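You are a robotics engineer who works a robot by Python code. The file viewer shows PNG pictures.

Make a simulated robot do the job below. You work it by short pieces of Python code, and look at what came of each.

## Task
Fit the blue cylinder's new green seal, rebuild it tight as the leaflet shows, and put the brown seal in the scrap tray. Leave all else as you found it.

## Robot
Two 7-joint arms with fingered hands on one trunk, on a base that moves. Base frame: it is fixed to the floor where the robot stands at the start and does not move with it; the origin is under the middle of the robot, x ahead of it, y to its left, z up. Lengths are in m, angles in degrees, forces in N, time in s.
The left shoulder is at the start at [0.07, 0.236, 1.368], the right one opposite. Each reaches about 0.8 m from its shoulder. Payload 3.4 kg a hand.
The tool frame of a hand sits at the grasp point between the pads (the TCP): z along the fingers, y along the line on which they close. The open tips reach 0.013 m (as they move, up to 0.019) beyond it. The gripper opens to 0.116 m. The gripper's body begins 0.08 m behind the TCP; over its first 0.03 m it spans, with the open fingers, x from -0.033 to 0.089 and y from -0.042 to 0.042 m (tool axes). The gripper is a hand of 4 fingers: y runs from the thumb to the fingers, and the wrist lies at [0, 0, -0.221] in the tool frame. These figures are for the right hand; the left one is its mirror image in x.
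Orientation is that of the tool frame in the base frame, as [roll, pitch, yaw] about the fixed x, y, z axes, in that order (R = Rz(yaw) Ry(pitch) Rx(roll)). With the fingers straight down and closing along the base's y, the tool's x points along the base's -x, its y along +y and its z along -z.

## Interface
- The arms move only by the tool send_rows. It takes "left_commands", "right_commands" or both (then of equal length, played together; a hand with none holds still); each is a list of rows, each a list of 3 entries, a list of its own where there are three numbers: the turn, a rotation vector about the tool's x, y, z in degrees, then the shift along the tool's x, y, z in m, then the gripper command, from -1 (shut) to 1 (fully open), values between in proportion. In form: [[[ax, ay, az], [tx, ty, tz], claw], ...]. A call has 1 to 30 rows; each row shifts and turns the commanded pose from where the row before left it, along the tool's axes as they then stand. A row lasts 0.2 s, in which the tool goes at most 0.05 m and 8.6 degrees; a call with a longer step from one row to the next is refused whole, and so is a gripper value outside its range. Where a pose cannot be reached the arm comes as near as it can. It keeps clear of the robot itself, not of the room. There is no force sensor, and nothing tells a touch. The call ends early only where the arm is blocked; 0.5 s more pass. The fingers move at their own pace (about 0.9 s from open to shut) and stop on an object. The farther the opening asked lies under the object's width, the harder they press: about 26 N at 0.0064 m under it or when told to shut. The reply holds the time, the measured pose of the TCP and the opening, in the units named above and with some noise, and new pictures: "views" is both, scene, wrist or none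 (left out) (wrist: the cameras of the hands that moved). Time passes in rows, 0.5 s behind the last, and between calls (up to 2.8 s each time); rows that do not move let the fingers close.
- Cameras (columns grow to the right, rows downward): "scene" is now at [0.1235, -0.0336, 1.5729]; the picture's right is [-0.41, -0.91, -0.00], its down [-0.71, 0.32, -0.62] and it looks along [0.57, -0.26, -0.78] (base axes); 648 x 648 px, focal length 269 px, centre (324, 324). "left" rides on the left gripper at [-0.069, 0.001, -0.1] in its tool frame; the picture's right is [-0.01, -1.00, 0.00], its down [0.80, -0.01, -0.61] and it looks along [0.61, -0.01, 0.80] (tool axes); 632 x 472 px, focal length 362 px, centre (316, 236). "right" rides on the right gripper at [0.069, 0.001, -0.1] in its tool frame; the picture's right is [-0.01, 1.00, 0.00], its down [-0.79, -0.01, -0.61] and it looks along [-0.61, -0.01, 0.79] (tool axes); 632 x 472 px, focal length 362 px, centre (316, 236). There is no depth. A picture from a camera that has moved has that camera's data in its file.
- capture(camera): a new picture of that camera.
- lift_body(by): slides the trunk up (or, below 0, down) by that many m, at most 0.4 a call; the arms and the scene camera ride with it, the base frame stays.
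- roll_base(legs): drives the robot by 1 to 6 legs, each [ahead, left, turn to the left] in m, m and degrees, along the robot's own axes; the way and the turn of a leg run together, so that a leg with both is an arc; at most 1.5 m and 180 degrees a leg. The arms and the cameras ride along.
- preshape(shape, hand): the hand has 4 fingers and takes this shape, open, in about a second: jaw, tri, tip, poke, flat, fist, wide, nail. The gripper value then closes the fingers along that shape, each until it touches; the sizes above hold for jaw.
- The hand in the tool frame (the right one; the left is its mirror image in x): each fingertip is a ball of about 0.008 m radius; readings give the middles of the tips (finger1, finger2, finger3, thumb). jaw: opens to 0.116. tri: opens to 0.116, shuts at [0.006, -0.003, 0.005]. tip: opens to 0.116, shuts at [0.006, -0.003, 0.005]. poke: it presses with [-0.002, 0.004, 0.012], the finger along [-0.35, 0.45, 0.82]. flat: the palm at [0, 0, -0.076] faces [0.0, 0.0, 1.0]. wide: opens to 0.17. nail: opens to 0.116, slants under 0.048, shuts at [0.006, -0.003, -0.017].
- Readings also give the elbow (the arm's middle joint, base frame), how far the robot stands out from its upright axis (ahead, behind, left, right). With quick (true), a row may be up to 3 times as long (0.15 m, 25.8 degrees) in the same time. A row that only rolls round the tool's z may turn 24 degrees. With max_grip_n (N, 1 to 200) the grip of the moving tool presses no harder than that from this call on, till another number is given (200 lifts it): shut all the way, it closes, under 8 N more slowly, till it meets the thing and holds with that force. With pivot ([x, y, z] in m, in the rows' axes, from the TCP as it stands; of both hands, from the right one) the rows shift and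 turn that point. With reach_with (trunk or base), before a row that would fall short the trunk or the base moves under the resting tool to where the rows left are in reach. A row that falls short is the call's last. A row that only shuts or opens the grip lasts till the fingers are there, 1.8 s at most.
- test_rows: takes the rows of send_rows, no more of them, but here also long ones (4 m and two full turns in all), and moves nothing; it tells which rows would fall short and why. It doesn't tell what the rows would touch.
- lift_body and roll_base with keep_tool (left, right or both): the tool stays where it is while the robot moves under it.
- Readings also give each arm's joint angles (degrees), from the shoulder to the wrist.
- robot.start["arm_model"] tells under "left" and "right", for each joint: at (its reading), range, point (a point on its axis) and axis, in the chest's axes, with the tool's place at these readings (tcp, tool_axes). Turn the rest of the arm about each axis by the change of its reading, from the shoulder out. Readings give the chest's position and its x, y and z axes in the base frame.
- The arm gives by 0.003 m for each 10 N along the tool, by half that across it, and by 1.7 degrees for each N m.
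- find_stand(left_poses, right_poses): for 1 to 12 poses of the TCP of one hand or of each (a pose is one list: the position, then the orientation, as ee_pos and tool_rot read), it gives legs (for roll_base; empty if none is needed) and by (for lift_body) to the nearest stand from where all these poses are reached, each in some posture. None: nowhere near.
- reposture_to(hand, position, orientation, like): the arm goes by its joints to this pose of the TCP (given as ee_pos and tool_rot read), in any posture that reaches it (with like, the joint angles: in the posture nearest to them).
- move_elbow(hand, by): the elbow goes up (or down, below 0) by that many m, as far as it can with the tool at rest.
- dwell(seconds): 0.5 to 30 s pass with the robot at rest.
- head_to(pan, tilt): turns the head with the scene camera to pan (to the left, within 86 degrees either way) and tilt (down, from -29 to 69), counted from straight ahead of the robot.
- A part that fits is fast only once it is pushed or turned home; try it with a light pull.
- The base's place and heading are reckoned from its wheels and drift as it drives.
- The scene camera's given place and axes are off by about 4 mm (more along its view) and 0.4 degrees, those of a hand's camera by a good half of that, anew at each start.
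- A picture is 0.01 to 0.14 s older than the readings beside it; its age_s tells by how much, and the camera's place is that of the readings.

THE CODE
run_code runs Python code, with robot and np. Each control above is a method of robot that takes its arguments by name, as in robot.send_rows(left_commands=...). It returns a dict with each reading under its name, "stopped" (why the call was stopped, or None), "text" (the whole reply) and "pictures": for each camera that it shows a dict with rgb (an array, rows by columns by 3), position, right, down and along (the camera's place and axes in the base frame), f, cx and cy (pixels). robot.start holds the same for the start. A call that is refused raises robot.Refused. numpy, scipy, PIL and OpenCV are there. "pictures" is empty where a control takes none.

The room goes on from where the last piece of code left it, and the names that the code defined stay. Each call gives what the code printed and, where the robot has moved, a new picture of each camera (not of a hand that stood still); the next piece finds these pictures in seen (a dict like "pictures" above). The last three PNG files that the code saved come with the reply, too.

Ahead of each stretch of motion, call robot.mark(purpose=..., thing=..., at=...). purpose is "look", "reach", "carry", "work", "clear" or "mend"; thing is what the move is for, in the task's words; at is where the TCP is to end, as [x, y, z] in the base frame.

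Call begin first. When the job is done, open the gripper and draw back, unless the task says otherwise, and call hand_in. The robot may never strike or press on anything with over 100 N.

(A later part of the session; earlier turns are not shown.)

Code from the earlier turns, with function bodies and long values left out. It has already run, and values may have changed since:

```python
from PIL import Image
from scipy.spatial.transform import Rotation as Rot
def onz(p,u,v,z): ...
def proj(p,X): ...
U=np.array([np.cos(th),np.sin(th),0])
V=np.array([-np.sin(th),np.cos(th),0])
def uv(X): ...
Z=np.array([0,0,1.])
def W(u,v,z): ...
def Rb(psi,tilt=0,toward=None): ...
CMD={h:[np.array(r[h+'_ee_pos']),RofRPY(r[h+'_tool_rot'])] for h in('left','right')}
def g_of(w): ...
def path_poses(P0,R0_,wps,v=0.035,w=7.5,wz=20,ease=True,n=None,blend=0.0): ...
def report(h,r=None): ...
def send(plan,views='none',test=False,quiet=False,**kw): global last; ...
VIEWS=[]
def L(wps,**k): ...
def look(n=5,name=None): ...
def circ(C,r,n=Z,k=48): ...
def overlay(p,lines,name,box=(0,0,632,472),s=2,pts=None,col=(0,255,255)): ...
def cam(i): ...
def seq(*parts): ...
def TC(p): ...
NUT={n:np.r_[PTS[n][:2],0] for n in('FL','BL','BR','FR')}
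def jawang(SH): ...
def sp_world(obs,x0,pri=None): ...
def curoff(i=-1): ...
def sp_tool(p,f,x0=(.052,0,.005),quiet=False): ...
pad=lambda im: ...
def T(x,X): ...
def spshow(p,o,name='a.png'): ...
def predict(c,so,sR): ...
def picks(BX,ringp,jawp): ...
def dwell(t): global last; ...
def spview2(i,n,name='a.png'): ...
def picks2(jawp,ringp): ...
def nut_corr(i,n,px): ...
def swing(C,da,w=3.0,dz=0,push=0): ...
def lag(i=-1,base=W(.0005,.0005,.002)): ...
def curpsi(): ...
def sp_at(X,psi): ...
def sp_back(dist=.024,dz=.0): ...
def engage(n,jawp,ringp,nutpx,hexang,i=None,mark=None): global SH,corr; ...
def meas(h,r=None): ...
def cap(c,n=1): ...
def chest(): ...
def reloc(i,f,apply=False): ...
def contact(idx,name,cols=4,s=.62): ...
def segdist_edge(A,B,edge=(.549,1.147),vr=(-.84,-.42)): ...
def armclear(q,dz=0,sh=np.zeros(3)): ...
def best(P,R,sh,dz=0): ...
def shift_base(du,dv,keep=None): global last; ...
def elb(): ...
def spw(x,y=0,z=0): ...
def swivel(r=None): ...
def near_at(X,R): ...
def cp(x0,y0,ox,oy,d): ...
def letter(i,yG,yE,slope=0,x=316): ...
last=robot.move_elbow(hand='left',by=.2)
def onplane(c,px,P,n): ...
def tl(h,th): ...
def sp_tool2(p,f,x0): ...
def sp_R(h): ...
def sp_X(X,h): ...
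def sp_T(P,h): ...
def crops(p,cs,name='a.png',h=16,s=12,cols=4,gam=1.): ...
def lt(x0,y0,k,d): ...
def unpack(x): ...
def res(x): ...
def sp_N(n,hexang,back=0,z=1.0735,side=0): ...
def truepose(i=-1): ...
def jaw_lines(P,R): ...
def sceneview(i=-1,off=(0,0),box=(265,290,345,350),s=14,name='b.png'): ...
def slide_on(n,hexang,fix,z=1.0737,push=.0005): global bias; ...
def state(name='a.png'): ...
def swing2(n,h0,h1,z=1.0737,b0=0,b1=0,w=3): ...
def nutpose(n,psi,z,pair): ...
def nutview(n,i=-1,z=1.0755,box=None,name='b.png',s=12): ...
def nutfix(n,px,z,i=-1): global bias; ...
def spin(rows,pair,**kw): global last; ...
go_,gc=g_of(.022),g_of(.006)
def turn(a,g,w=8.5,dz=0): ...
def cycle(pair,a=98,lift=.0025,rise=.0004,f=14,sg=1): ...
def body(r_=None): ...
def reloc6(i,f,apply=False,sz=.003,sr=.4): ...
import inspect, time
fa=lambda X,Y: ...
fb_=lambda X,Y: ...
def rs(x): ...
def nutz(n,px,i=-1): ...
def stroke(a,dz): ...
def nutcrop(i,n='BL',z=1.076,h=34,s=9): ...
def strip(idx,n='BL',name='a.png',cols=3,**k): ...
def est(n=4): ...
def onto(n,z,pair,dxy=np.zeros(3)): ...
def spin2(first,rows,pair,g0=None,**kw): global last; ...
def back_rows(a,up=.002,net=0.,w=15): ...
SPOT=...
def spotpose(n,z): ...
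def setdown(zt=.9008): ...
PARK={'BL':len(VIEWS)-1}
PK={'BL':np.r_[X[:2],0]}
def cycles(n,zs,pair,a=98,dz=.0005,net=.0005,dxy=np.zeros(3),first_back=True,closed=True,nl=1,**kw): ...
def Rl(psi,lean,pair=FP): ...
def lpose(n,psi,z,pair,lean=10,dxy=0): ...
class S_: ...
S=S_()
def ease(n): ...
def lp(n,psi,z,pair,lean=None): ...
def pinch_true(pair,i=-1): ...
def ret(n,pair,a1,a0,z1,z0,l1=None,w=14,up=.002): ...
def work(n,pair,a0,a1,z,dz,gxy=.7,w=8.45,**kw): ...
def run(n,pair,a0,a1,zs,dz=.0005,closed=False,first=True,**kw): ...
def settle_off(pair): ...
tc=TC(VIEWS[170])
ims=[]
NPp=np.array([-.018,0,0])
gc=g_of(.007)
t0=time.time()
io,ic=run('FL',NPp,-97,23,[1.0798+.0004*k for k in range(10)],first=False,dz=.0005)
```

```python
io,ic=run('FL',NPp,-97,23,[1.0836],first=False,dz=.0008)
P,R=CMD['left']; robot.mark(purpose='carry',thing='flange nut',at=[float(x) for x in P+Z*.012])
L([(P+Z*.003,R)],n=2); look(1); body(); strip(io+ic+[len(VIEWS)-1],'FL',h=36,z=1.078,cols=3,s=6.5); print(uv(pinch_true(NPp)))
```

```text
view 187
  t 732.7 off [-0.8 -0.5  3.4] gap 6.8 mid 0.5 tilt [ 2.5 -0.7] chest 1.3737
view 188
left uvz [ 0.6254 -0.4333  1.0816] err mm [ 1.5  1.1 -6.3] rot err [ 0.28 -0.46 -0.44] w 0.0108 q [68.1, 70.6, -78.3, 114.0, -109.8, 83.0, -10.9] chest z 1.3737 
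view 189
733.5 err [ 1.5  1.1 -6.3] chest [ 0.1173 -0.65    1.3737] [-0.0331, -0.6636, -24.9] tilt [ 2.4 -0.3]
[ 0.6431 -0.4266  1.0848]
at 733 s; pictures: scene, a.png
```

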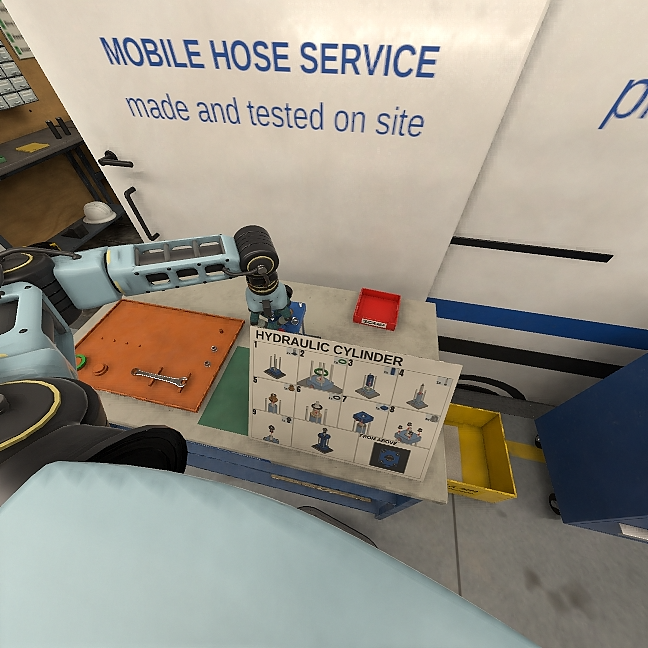

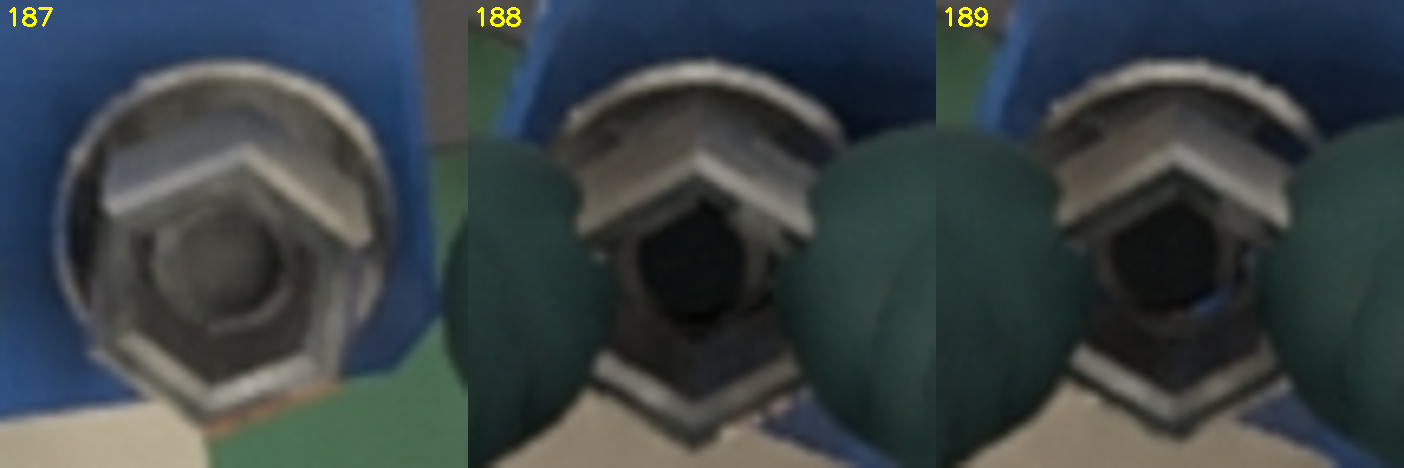

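```python
print(uv(pinch_true(NPp,188)),uv(pinch_true(NPp,189)))
P,R=CMD['left']; L([(P+Z*.003,R)],n=2); look(1); body(); strip([188,189,190],'FL',h=36,z=1.078,cols=3,s=6.5); print(uv(pinch_true(NPp)))
```

```text
[ 0.6415 -0.4263  1.0826] [ 0.6431 -0.4266  1.0848]
left uvz [ 0.6254 -0.4345  1.0837] err mm [ 1.4 -0.  -7.2] rot err [ 0.28 -0.46 -0.54] w 0.0108 q [68.4, 70.9, -78.0, 114.4, -109.4, 83.4, -11.0] chest z 1.3737 
view 190
734.2 err [ 1.4 -0.  -7.2] chest [ 0.1176 -0.6506  1.3737] [-0.0331, -0.6636, -24.9] tilt [ 2.5 -0.8]
[ 0.6417 -0.4278  1.0882]
at 734 s; pictures: scene, left, a.png
```

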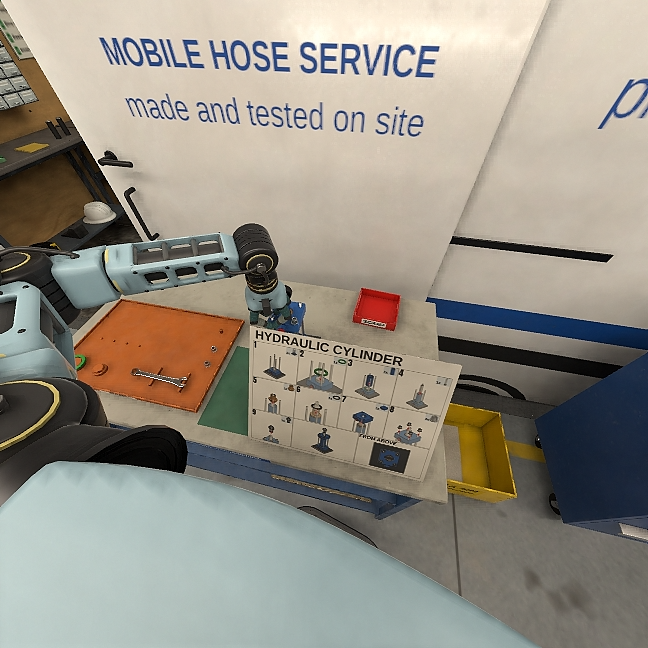

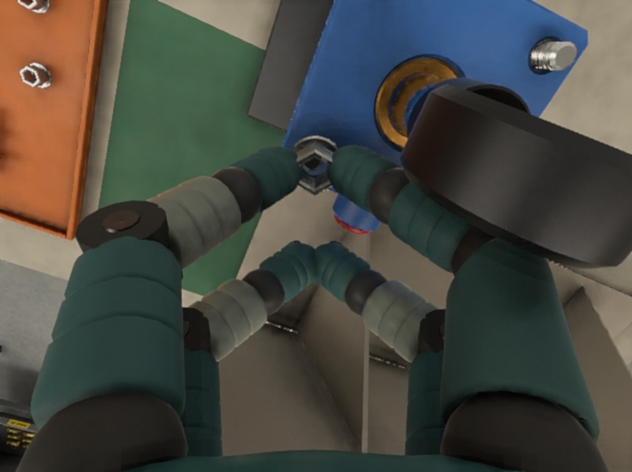

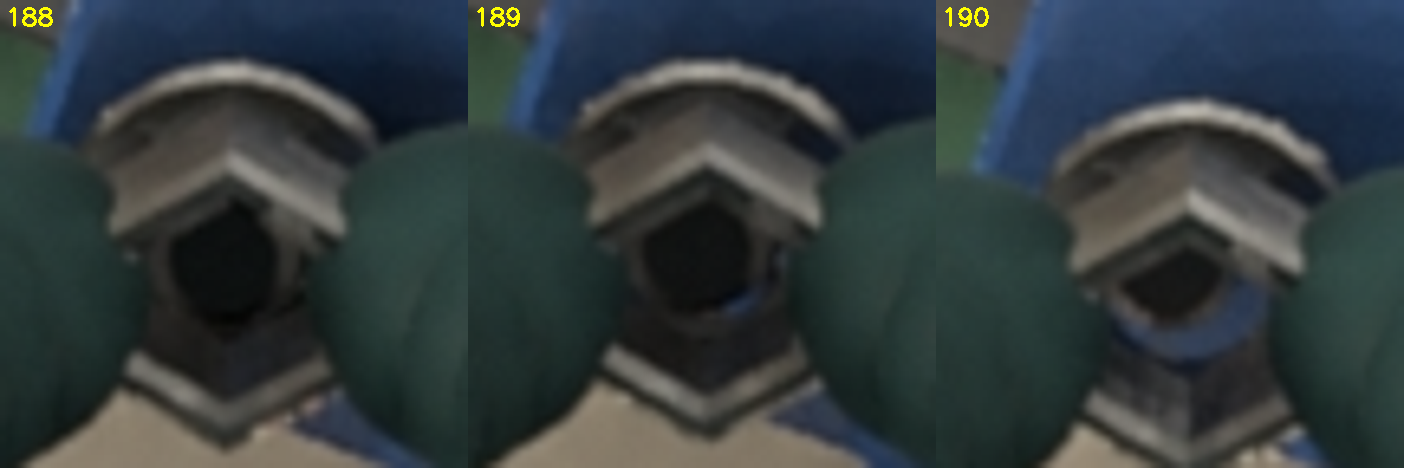

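```python
SPOT['FL']=(W(.590,-.145,0),23,NPp)
P,R=CMD['left']; T1=spotpose('FL',.916)
robot.mark(purpose='carry',thing='flange nut',at=[float(x) for x in spotpose('FL',.901)[0]])
up=path_poses(P,R,[(P+Z*.008,R)],n=2)
way=path_poses(P+Z*.008,R,[(P+Z*.015+V*.07,Rl(23,6,NPp)),(T1[0]+Z*.06,T1[1]),T1],v=.038,blend=.7)
send(seq((up+way,gc))); p=look(2); overlay(VIEWS[-1],[],'a.png',(256,110,376,210),6)
```

```text
left uvz [ 0.5808 -0.1498  0.9114] err mm [ 7.4  2.2 -4.6] rot err [ 0.11 -0.59 -0.57] w 0.0108 q [46.7, 81.3, -87.2, 70.3, -81.5, 49.7, -69.2] chest z 1.3737 
view 191
at 738 s; pictures: scene, left, a.png
```

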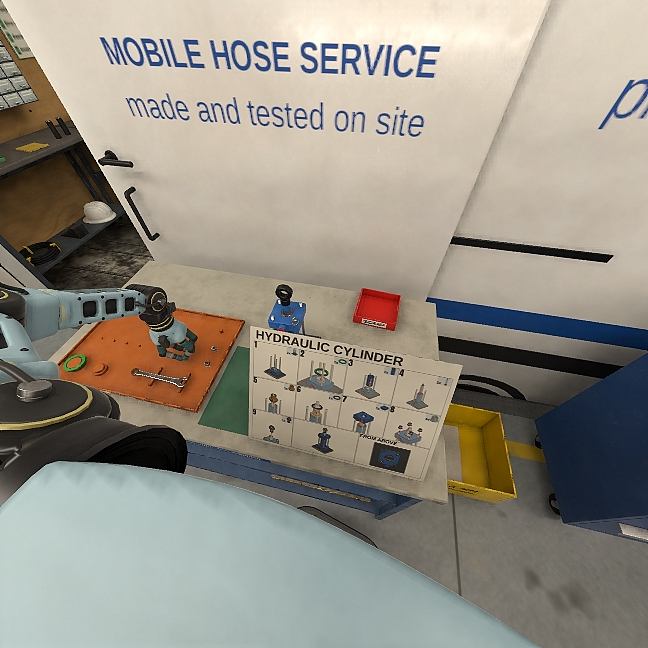

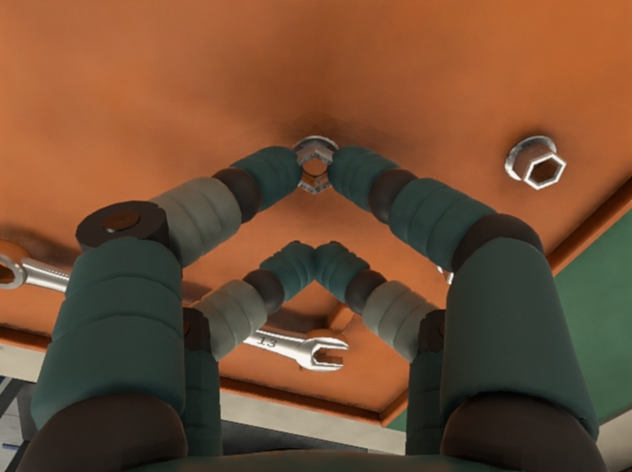

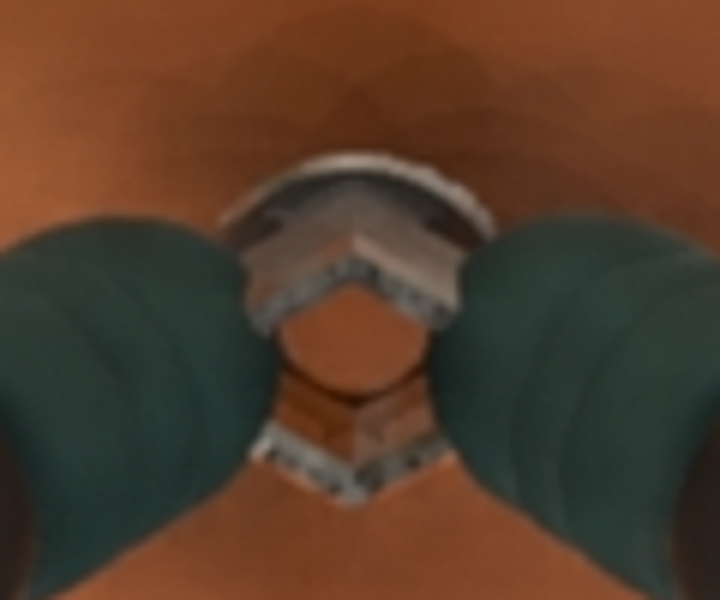

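```python
def resync():
    P,R=truepose(-1); print('resync',(uv(P-CMD['left'][0])*1000).round(1),np.degrees(Rot.from_matrix(R@CMD['left'][1].T).as_rotvec()).round(2)); CMD['left']=[P.copy(),R.copy()]; S.off=np.zeros(3)
resync()
def setdown(psi,zt=.9008):
    P,R=CMD['left']; Pd=P+Z*(zt-truepose()[0][2]); R=Rb(psi)
    send(seq((path_poses(*CMD['left'],[(Pd,R)],n=3),gc),([(Pd,R)],go_)),quiet=True); report('left'); look(1)
setdown(23); PARK['FL']=len(VIEWS)-1
overlay(VIEWS[-1],[],'a.png',(256,110,376,210),6)
S.lean=9
P,R=CMD['left']; pre=lp('FR',-15,1.094,NPp); pre=(pre[0]-U*.006,pre[1])
print(uv(pre[0]))
```

```text
resync [ 7.1  2.9 -3.4] [ 0.26 -0.53 -0.56]
left uvz [ 0.5794 -0.1504  0.9011] err mm [-1.1 -1.3  0.3] rot err [ 0.18  0.13 -0.07] w 0.0207 q [45.8, 79.4, -87.5, 67.9, -80.5, 49.3, -69.8] chest z 1.3737 
view 192
[ 0.6188 -0.4788  1.0911]
at 740 s; pictures: scene, left, a.png
```

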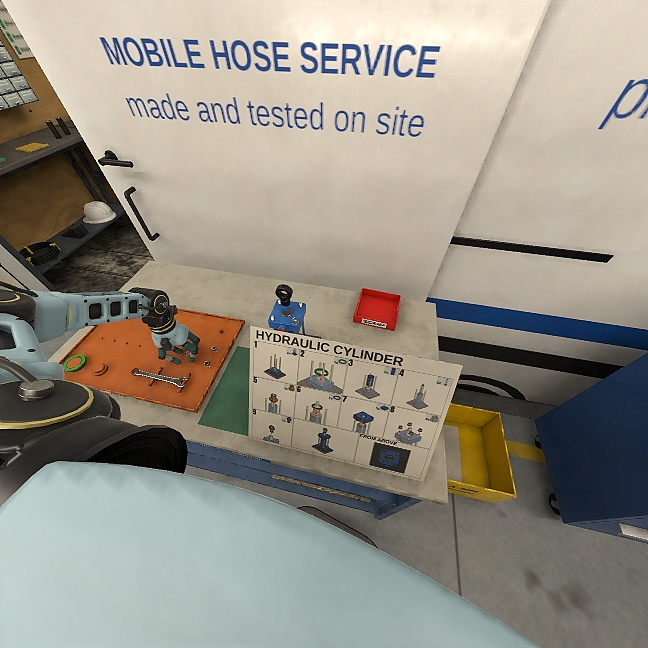

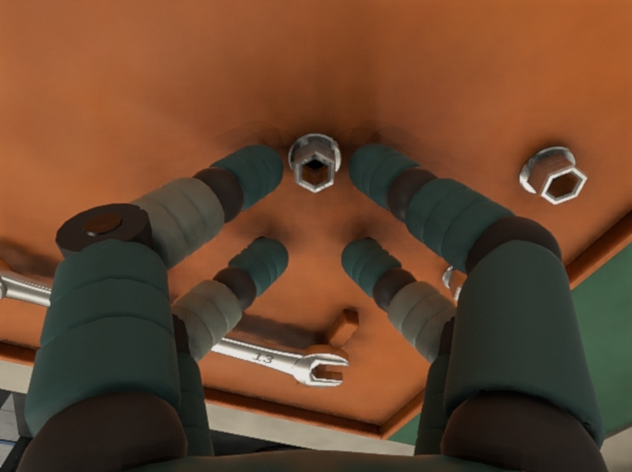

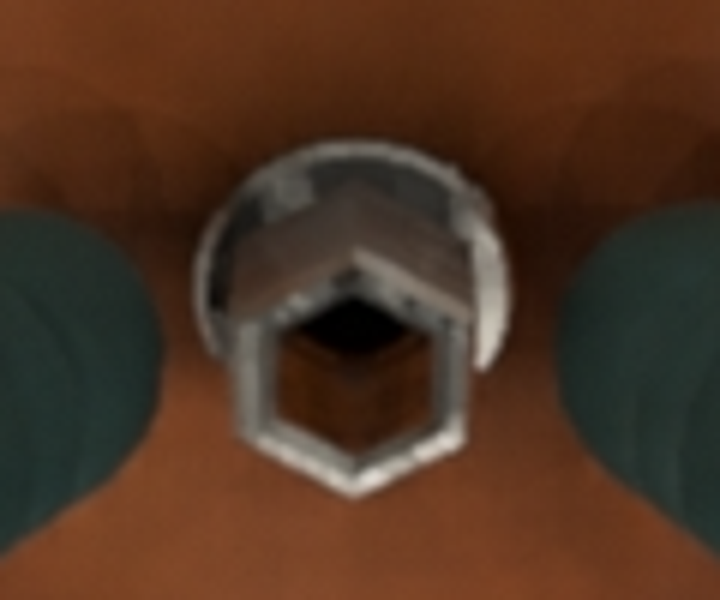

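```python
VIEWS[192]['load']=20; X=onz(cam(192),256+353/6,110+372/6,.8985); PK['FL']=np.r_[X[:2],0]; print('parked FL',uv(X))
P,R=CMD['left']; pre=lp('FR',10,1.094,NPp); pre=(pre[0]-U*.005,pre[1])
robot.mark(purpose='reach',thing='flange nut',at=[float(x) for x in lp('FR',10,1.079,NPp)[0]])
poses=path_poses(P,R,[(P+Z*.03,R),(W(.605,-.29,1.085),Rl(12,3,NPp)),(W(.616,-.38,1.112),Rl(8,6,NPp)),(pre[0]+Z*.012+V*.01,pre[1]),pre],v=.04,w=8.3,blend=.8)
print(len(poses)); send(seq((poses,go_))); p=look(2,'b.png'); elb()
```

```text
parked FL [ 0.5953 -0.1432  0.8985]
13
left uvz [ 0.6187 -0.4865  1.0917] err mm [-0.7  0.3  0.6] rot err [-0.08  0.4   0.12] w 0.0223 q [64.2, 63.7, -71.9, 115.0, -110.7, 87.1, -17.7] chest z 1.373 
view 193
elbow [ 0.414 -0.236  1.323] wrist [ 0.586 -0.492  1.31 ] forearm-leaflet 0.166
at 744 s; pictures: scene, left, b.png
```

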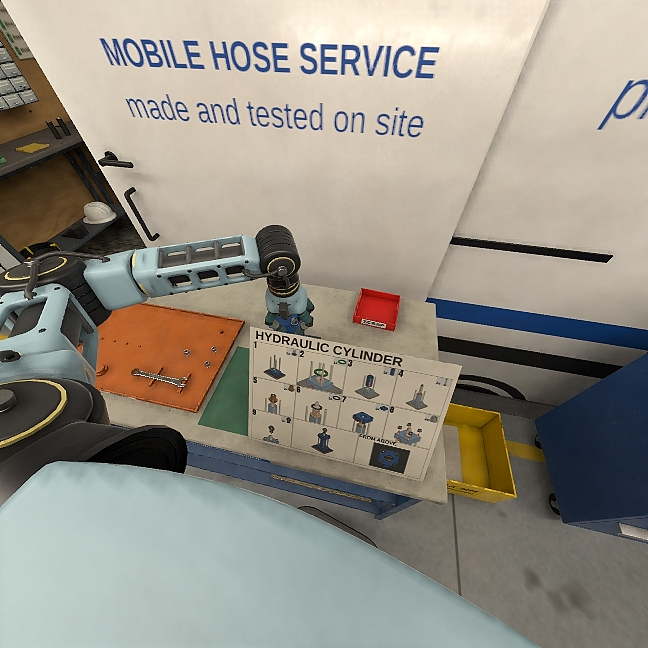

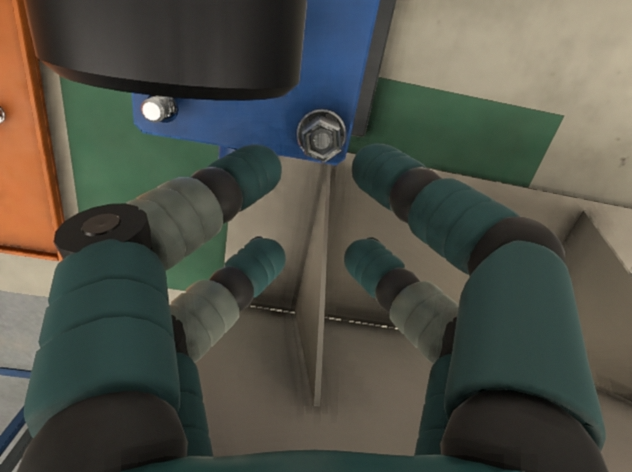

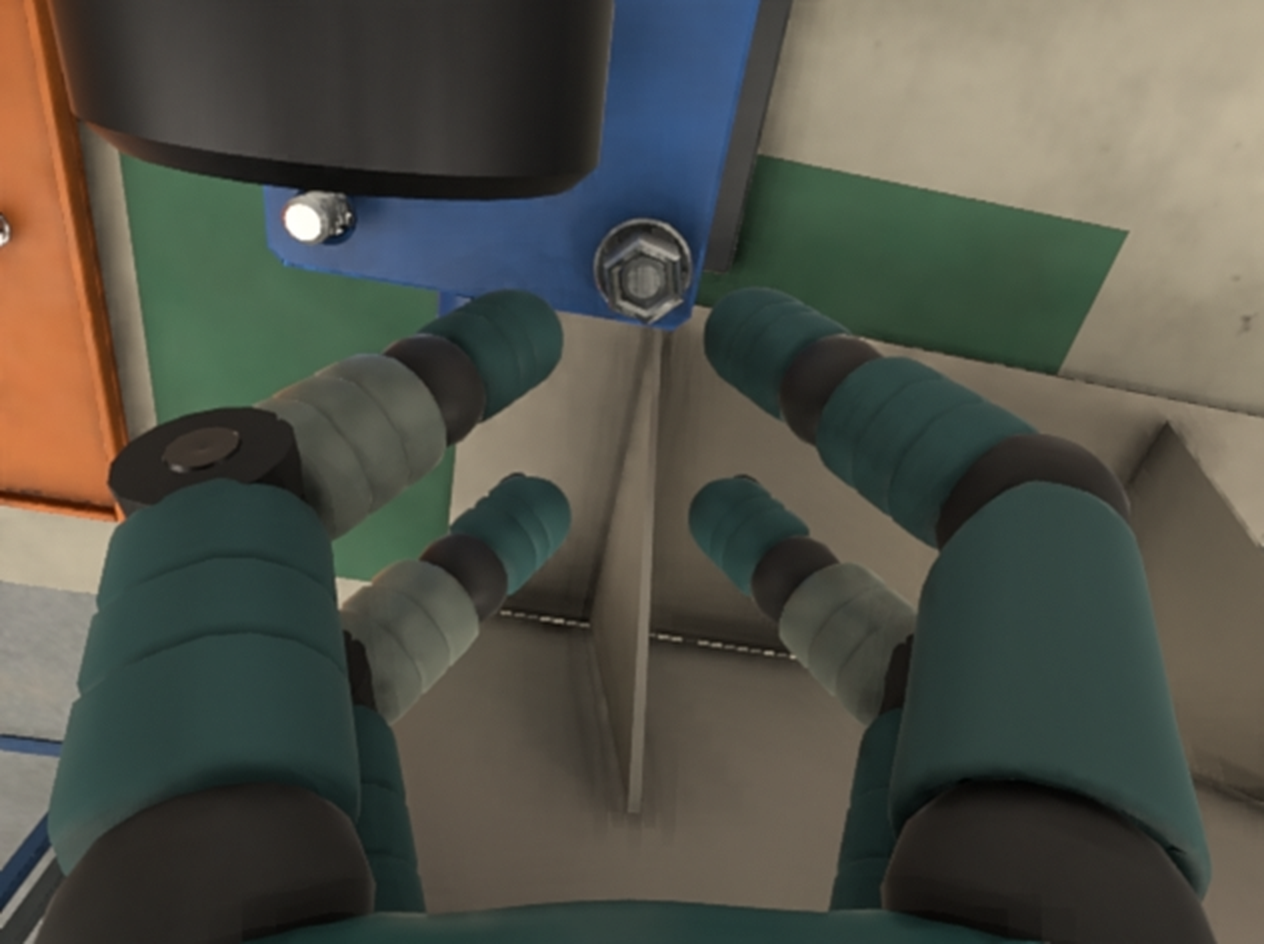

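```python
VIEWS[193]['load']=20; X=onz(cam(193),321.7,140.0,1.0757); print('FR seen',uv(X),uv(NUT['FR']),uv(onz(cam(193),151.5,110,1.0746))); NUT['FR']=(NUT['FR']+np.r_[X[:2],0]*2)/3
settle_off(NPp)
tg=lp('FR',12,1.0805,NPp)
send(seq((path_poses(*CMD['left'],[(tg[0]+Z*.004,tg[1]),tg],n=3),go_)),quiet=True); look(2); body()
robot.mark(purpose='work',thing='flange nut',at=[float(x) for x in lp('FR',96,1.084,NPp)[0]])
io,ic=run('FR',NPp,12,96,[1.0788],closed=True,dz=.0003)
io2,ic2=run('FR',NPp,-24,96,[1.079,1.0792],first=False,closed=True,dz=.0004); contact(io+io2+ic+ic2,'a.png',cols=3,s=.8)
```

```text
FR seen [ 0.6428 -0.4843  1.0757] [ 0.6427 -0.4836  0.    ] [ 0.6419 -0.4269  1.0746]
off [ 0.6 -0.6 -0.7]
view 194
745.1 err [-0.8  0.4  0.5] chest [ 0.1165 -0.6515  1.3675] [-0.0331, -0.6636, -24.9] tilt [ 2.6 -0.9]
  t 748.8 off [ 0.9 -0.3 -0. ] gap 8.5 mid -0.0 tilt [ 2.8 -1.1] chest 1.3675
view 195
view 196
  t 757.1 off [ 1.3 -0.3 -1. ] gap 6.5 mid 0.1 tilt [ 2.5 -1.4] chest 1.3677
view 197
view 198
  t 766.1 off [ 2.9 -0.9 -0.7] gap 8.7 mid -0.6 tilt [ 2.5 -1. ] chest 1.3668
view 199
at 766 s; pictures: scene, left, a.png
```

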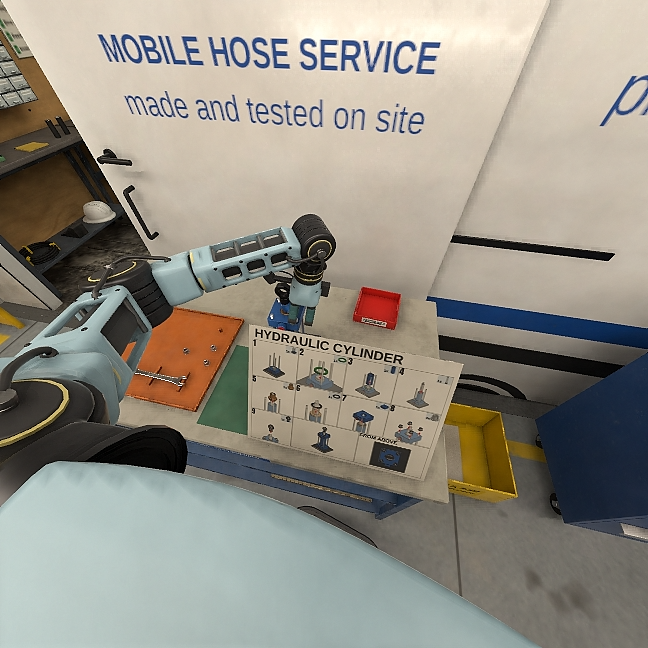

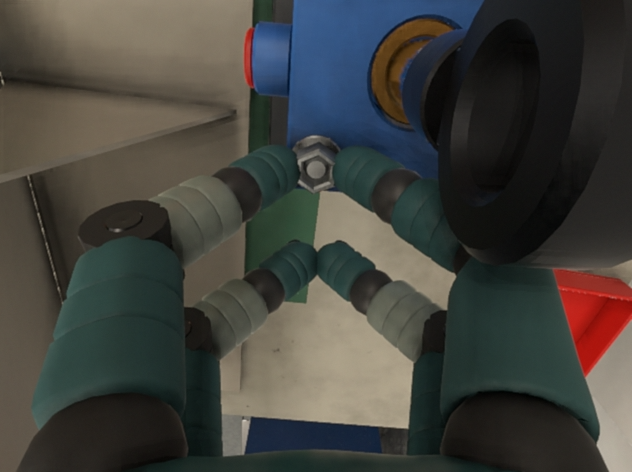

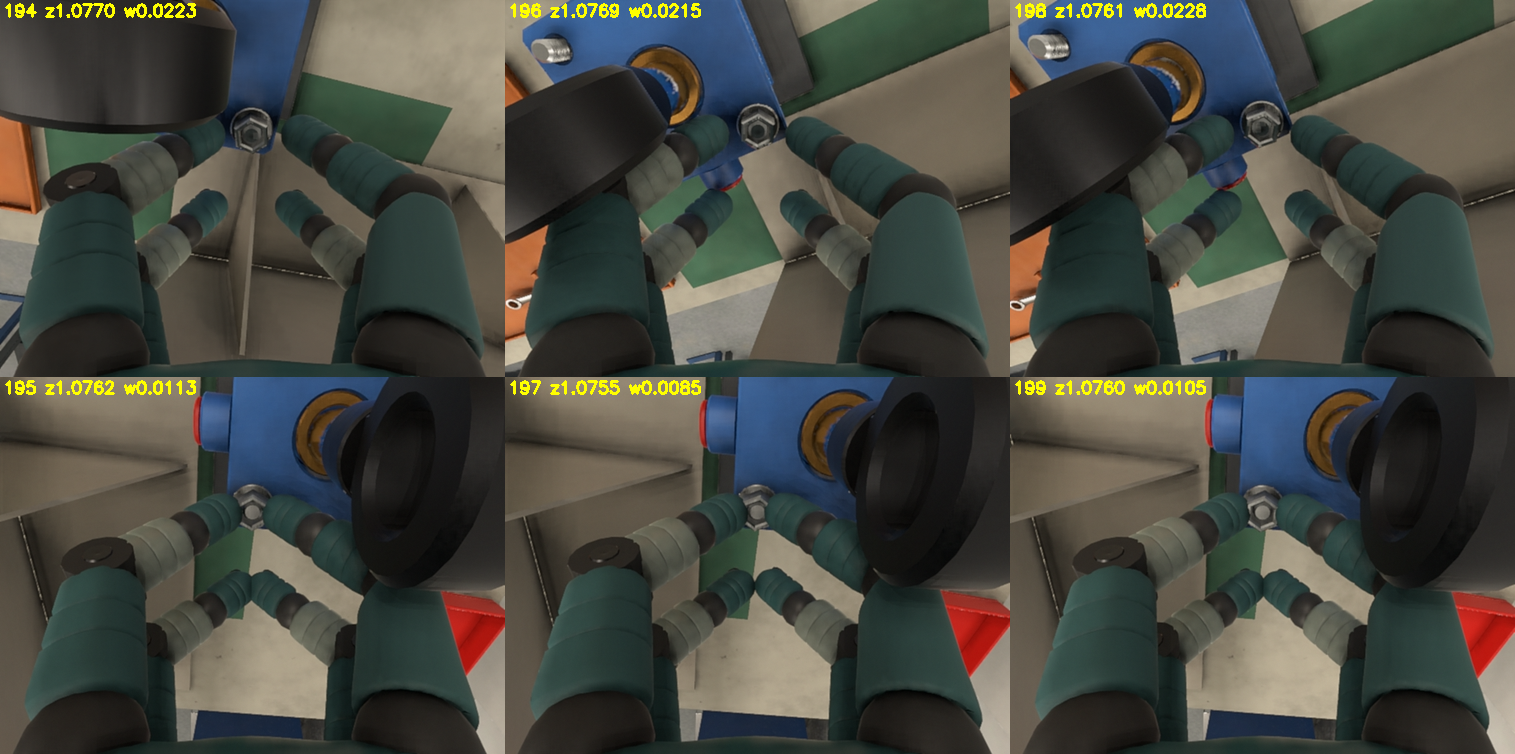

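```python
t0=time.time()
io,ic=run('FR',NPp,-23,97,[1.0794+.0004*k for k in range(12)],first=False,dz=.0005); strip(io[1:]+ic,'FR',h=30,z=1.078,cols=4,s=6.5); print(time.time()-t0)
```

```text
view 200
  t 774.1 off [ 3.1 -0.8 -1.3] gap 7.4 mid -0.4 tilt [ 2.5 -1. ] chest 1.3664
view 201
  t 782.1 off [ 2.6 -1.6 -1.5] gap 7.2 mid -0.9 tilt [ 2.3 -1.4] chest 1.3707
view 202
  t 790.1 off [ 2.7 -1.5 -2. ] gap 7.5 mid -0.8 tilt [ 3.  -1.6] chest 1.367
view 203
  t 798.1 off [ 3.9 -2.2  0.9] gap 8.9 mid 0.8 tilt [ 2.9 -1.3] chest 1.3668
view 204
  t 805.9 off [ 3.5 -2.3 -0.2] gap 8.6 mid -0.4 tilt [ 2.6 -1.1] chest 1.367
view 205
  t 814.0 off [ 4.4 -3.   0.5] gap 7.3 mid -0.1 tilt [ 1.9 -1.1] chest 1.3706
view 206
  t 821.9 off [ 4.9 -3.2 -0.3] gap 6.9 mid 0.9 tilt [ 2.3 -0.9] chest 1.3687
view 207
  t 830.2 off [ 4.9 -3.4  0.2] gap 9.4 mid -0.7 tilt [ 2.6 -1. ] chest 1.3678
view 208
  t 838.1 off [ 4.5 -3.5 -0.1] gap 8.2 mid -0.3 tilt [ 2.7 -1.7] chest 1.3681
view 209
  t 846.2 off [ 4.8 -3.7  0.1] gap 7.8 mid -0.2 tilt [ 2.5 -1.6] chest 1.369
view 210
  t 853.8 off [ 4.9 -4.3  0.7] gap 9.6 mid -0.7 tilt [ 3.2 -1.2] chest 1.369
view 211
  t 861.7 off [ 4.3 -4.8 -0.8] gap 7.2 mid 0.6 tilt [ 3.5 -2.3] chest 1.3675
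view 212
197.3303725719452
at 862 s; pictures: scene, left, a.png
```

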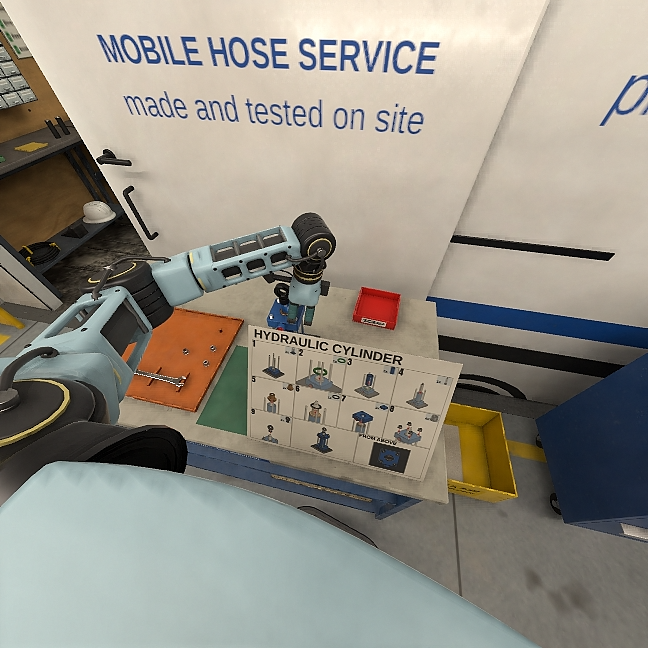

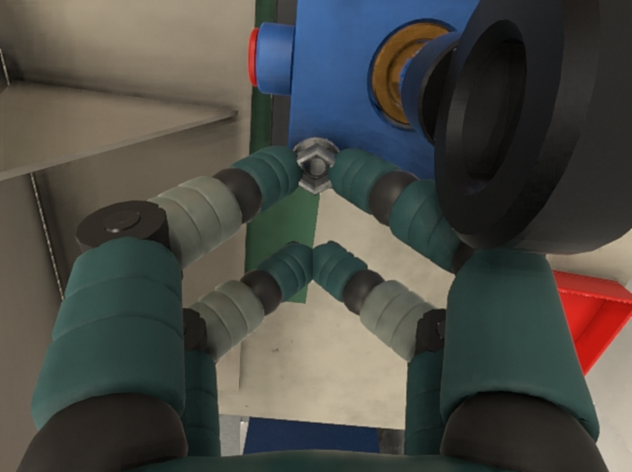

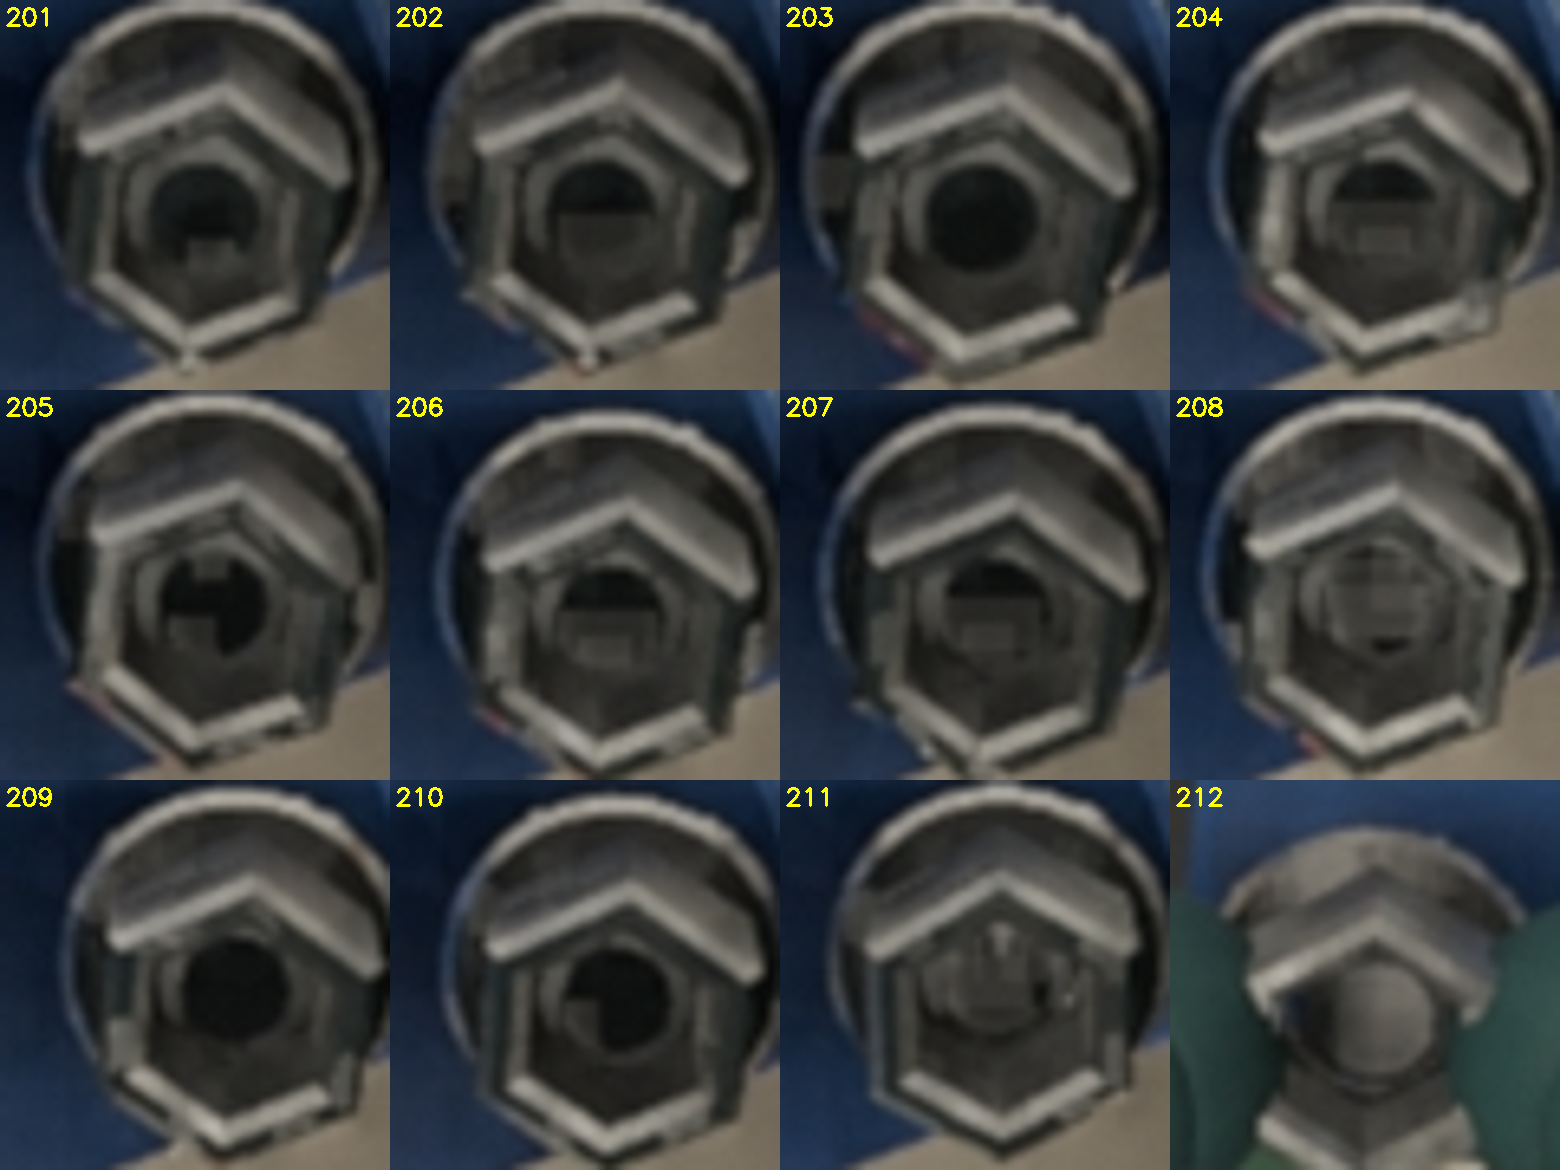

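```python
resync(); P,R=CMD['left']; robot.mark(purpose='carry',thing='flange nut',at=[float(x) for x in P+Z*.012])
L([(P+Z*.005,R)],n=3); look(1); body(); strip([212,213],'FR',h=36,z=1.078,cols=2,s=6.5); print(uv(pinch_true(NPp,212)),uv(pinch_true(NPp)))
```

```text
resync [-5.2  4.3 -0.4] [ 0.34  0.45 -0.8 ]
left uvz [ 0.6432 -0.5023  1.0849] err mm [-1.   0.6 -0.3] rot err [0.02 0.1  0.23] w 0.0115 q [62.8, 47.0, -65.7, 95.9, -111.8, 103.7, 62.3] chest z 1.3679 
view 213
862.6 err [-1.   0.6 -0.3] chest [ 0.1167 -0.6512  1.3679] [-0.0332, -0.6635, -24.9] tilt [ 2.3 -0.9]
[ 0.6421 -0.4845  1.0832] [ 0.6401 -0.4829  1.0874]
at 863 s; pictures: scene, left, a.png
```

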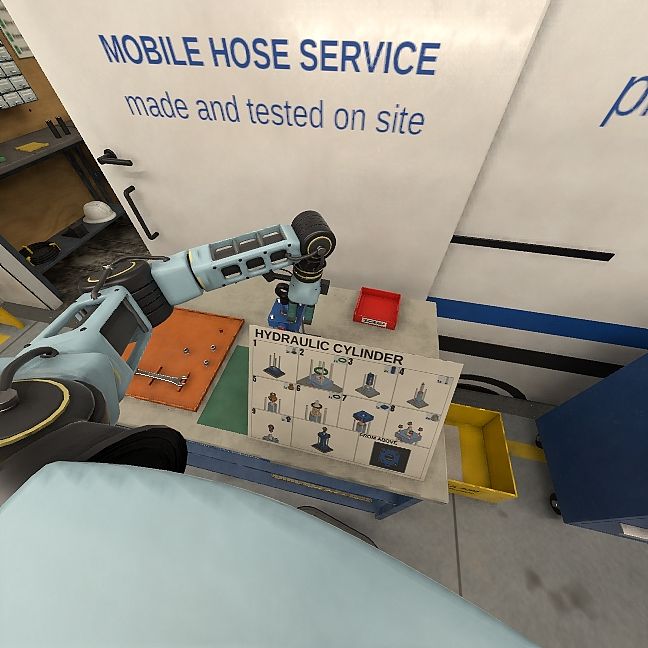

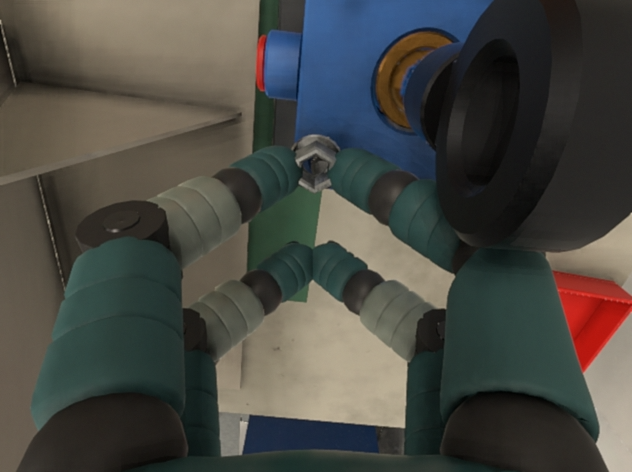

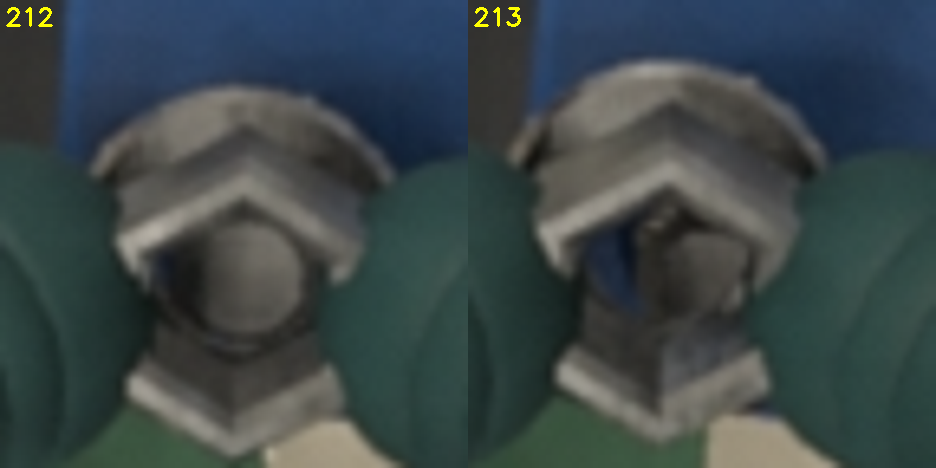

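```python
SPOT['FR']=(W(.642,-.152,0),85,NPp)
P,R=CMD['left']; T1=spotpose('FR',.914)
robot.mark(purpose='carry',thing='flange nut',at=[float(x) for x in spotpose('FR',.901)[0]])
up=path_poses(P,R,[(P+Z*.008-V*.002,R)],n=2)
way=path_poses(P+Z*.008-V*.002,R,[(P+Z*.03-V*.01,R),(W(.63,-.50,1.185),Rl(95,4,NPp)),(W(.625,-.36,1.185),Rb(90)),(T1[0]+Z*.07,T1[1]),T1],v=.04,blend=.6)
send(seq((up+way,gc))); p=look(2); overlay(VIEWS[-1],[],'a.png',(256,110,376,210),6)
```

```text
left uvz [ 0.6413 -0.1671  0.9167] err mm [0.9 2.9 2.7] rot err [0.25 0.13 0.33] w 0.0114 q [44.5, 69.1, -72.5, 55.6, -88.4, 60.4, -8.6] chest z 1.3712 
view 214
at 868 s; pictures: scene, left, a.png
```

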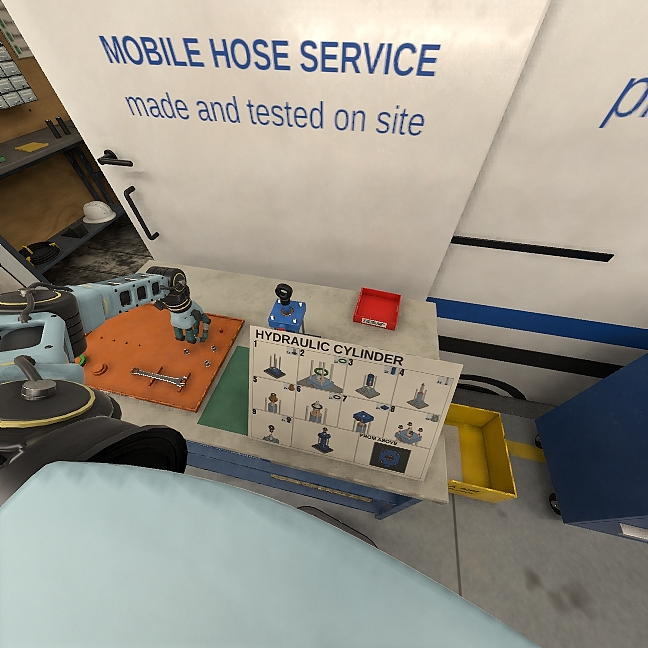

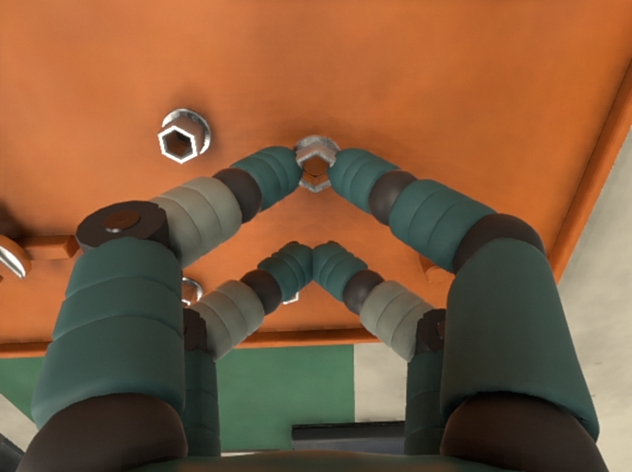

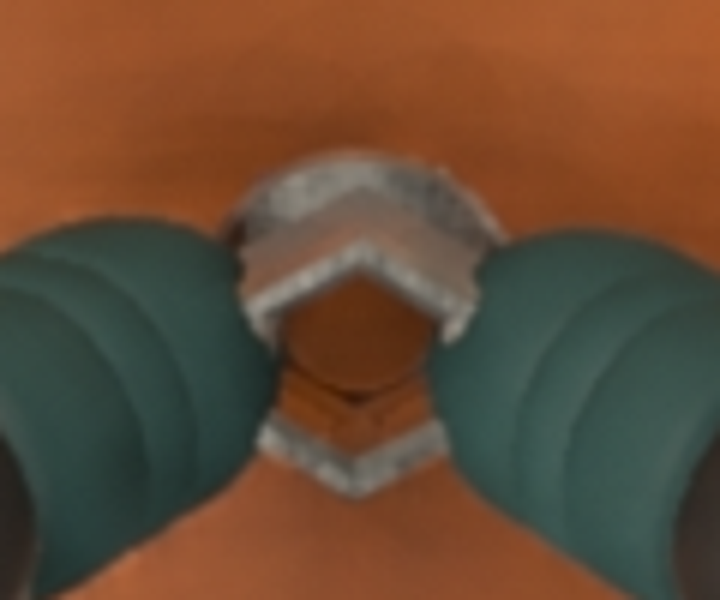

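```python
setdown(85); PARK['FR']=len(VIEWS)-1
overlay(VIEWS[-1],[],'a.png',(256,110,376,210),6)
sc=cap('scene',10); overlay(sc,[],'b.png',(240,315,470,490),6.5)
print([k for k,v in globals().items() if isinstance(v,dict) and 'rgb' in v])
import os; print(sorted(os.listdir('.')))
```

```text
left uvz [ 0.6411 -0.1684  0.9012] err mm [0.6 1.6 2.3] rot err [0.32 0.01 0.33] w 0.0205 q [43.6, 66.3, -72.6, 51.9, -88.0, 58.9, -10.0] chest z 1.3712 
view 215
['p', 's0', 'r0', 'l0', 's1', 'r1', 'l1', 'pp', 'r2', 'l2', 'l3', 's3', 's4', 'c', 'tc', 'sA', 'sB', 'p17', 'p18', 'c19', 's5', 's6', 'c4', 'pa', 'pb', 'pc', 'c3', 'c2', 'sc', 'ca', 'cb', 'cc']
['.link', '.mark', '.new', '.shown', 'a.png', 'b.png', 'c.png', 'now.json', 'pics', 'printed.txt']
at 870 s; pictures: scene, left, a.png, b.png
```

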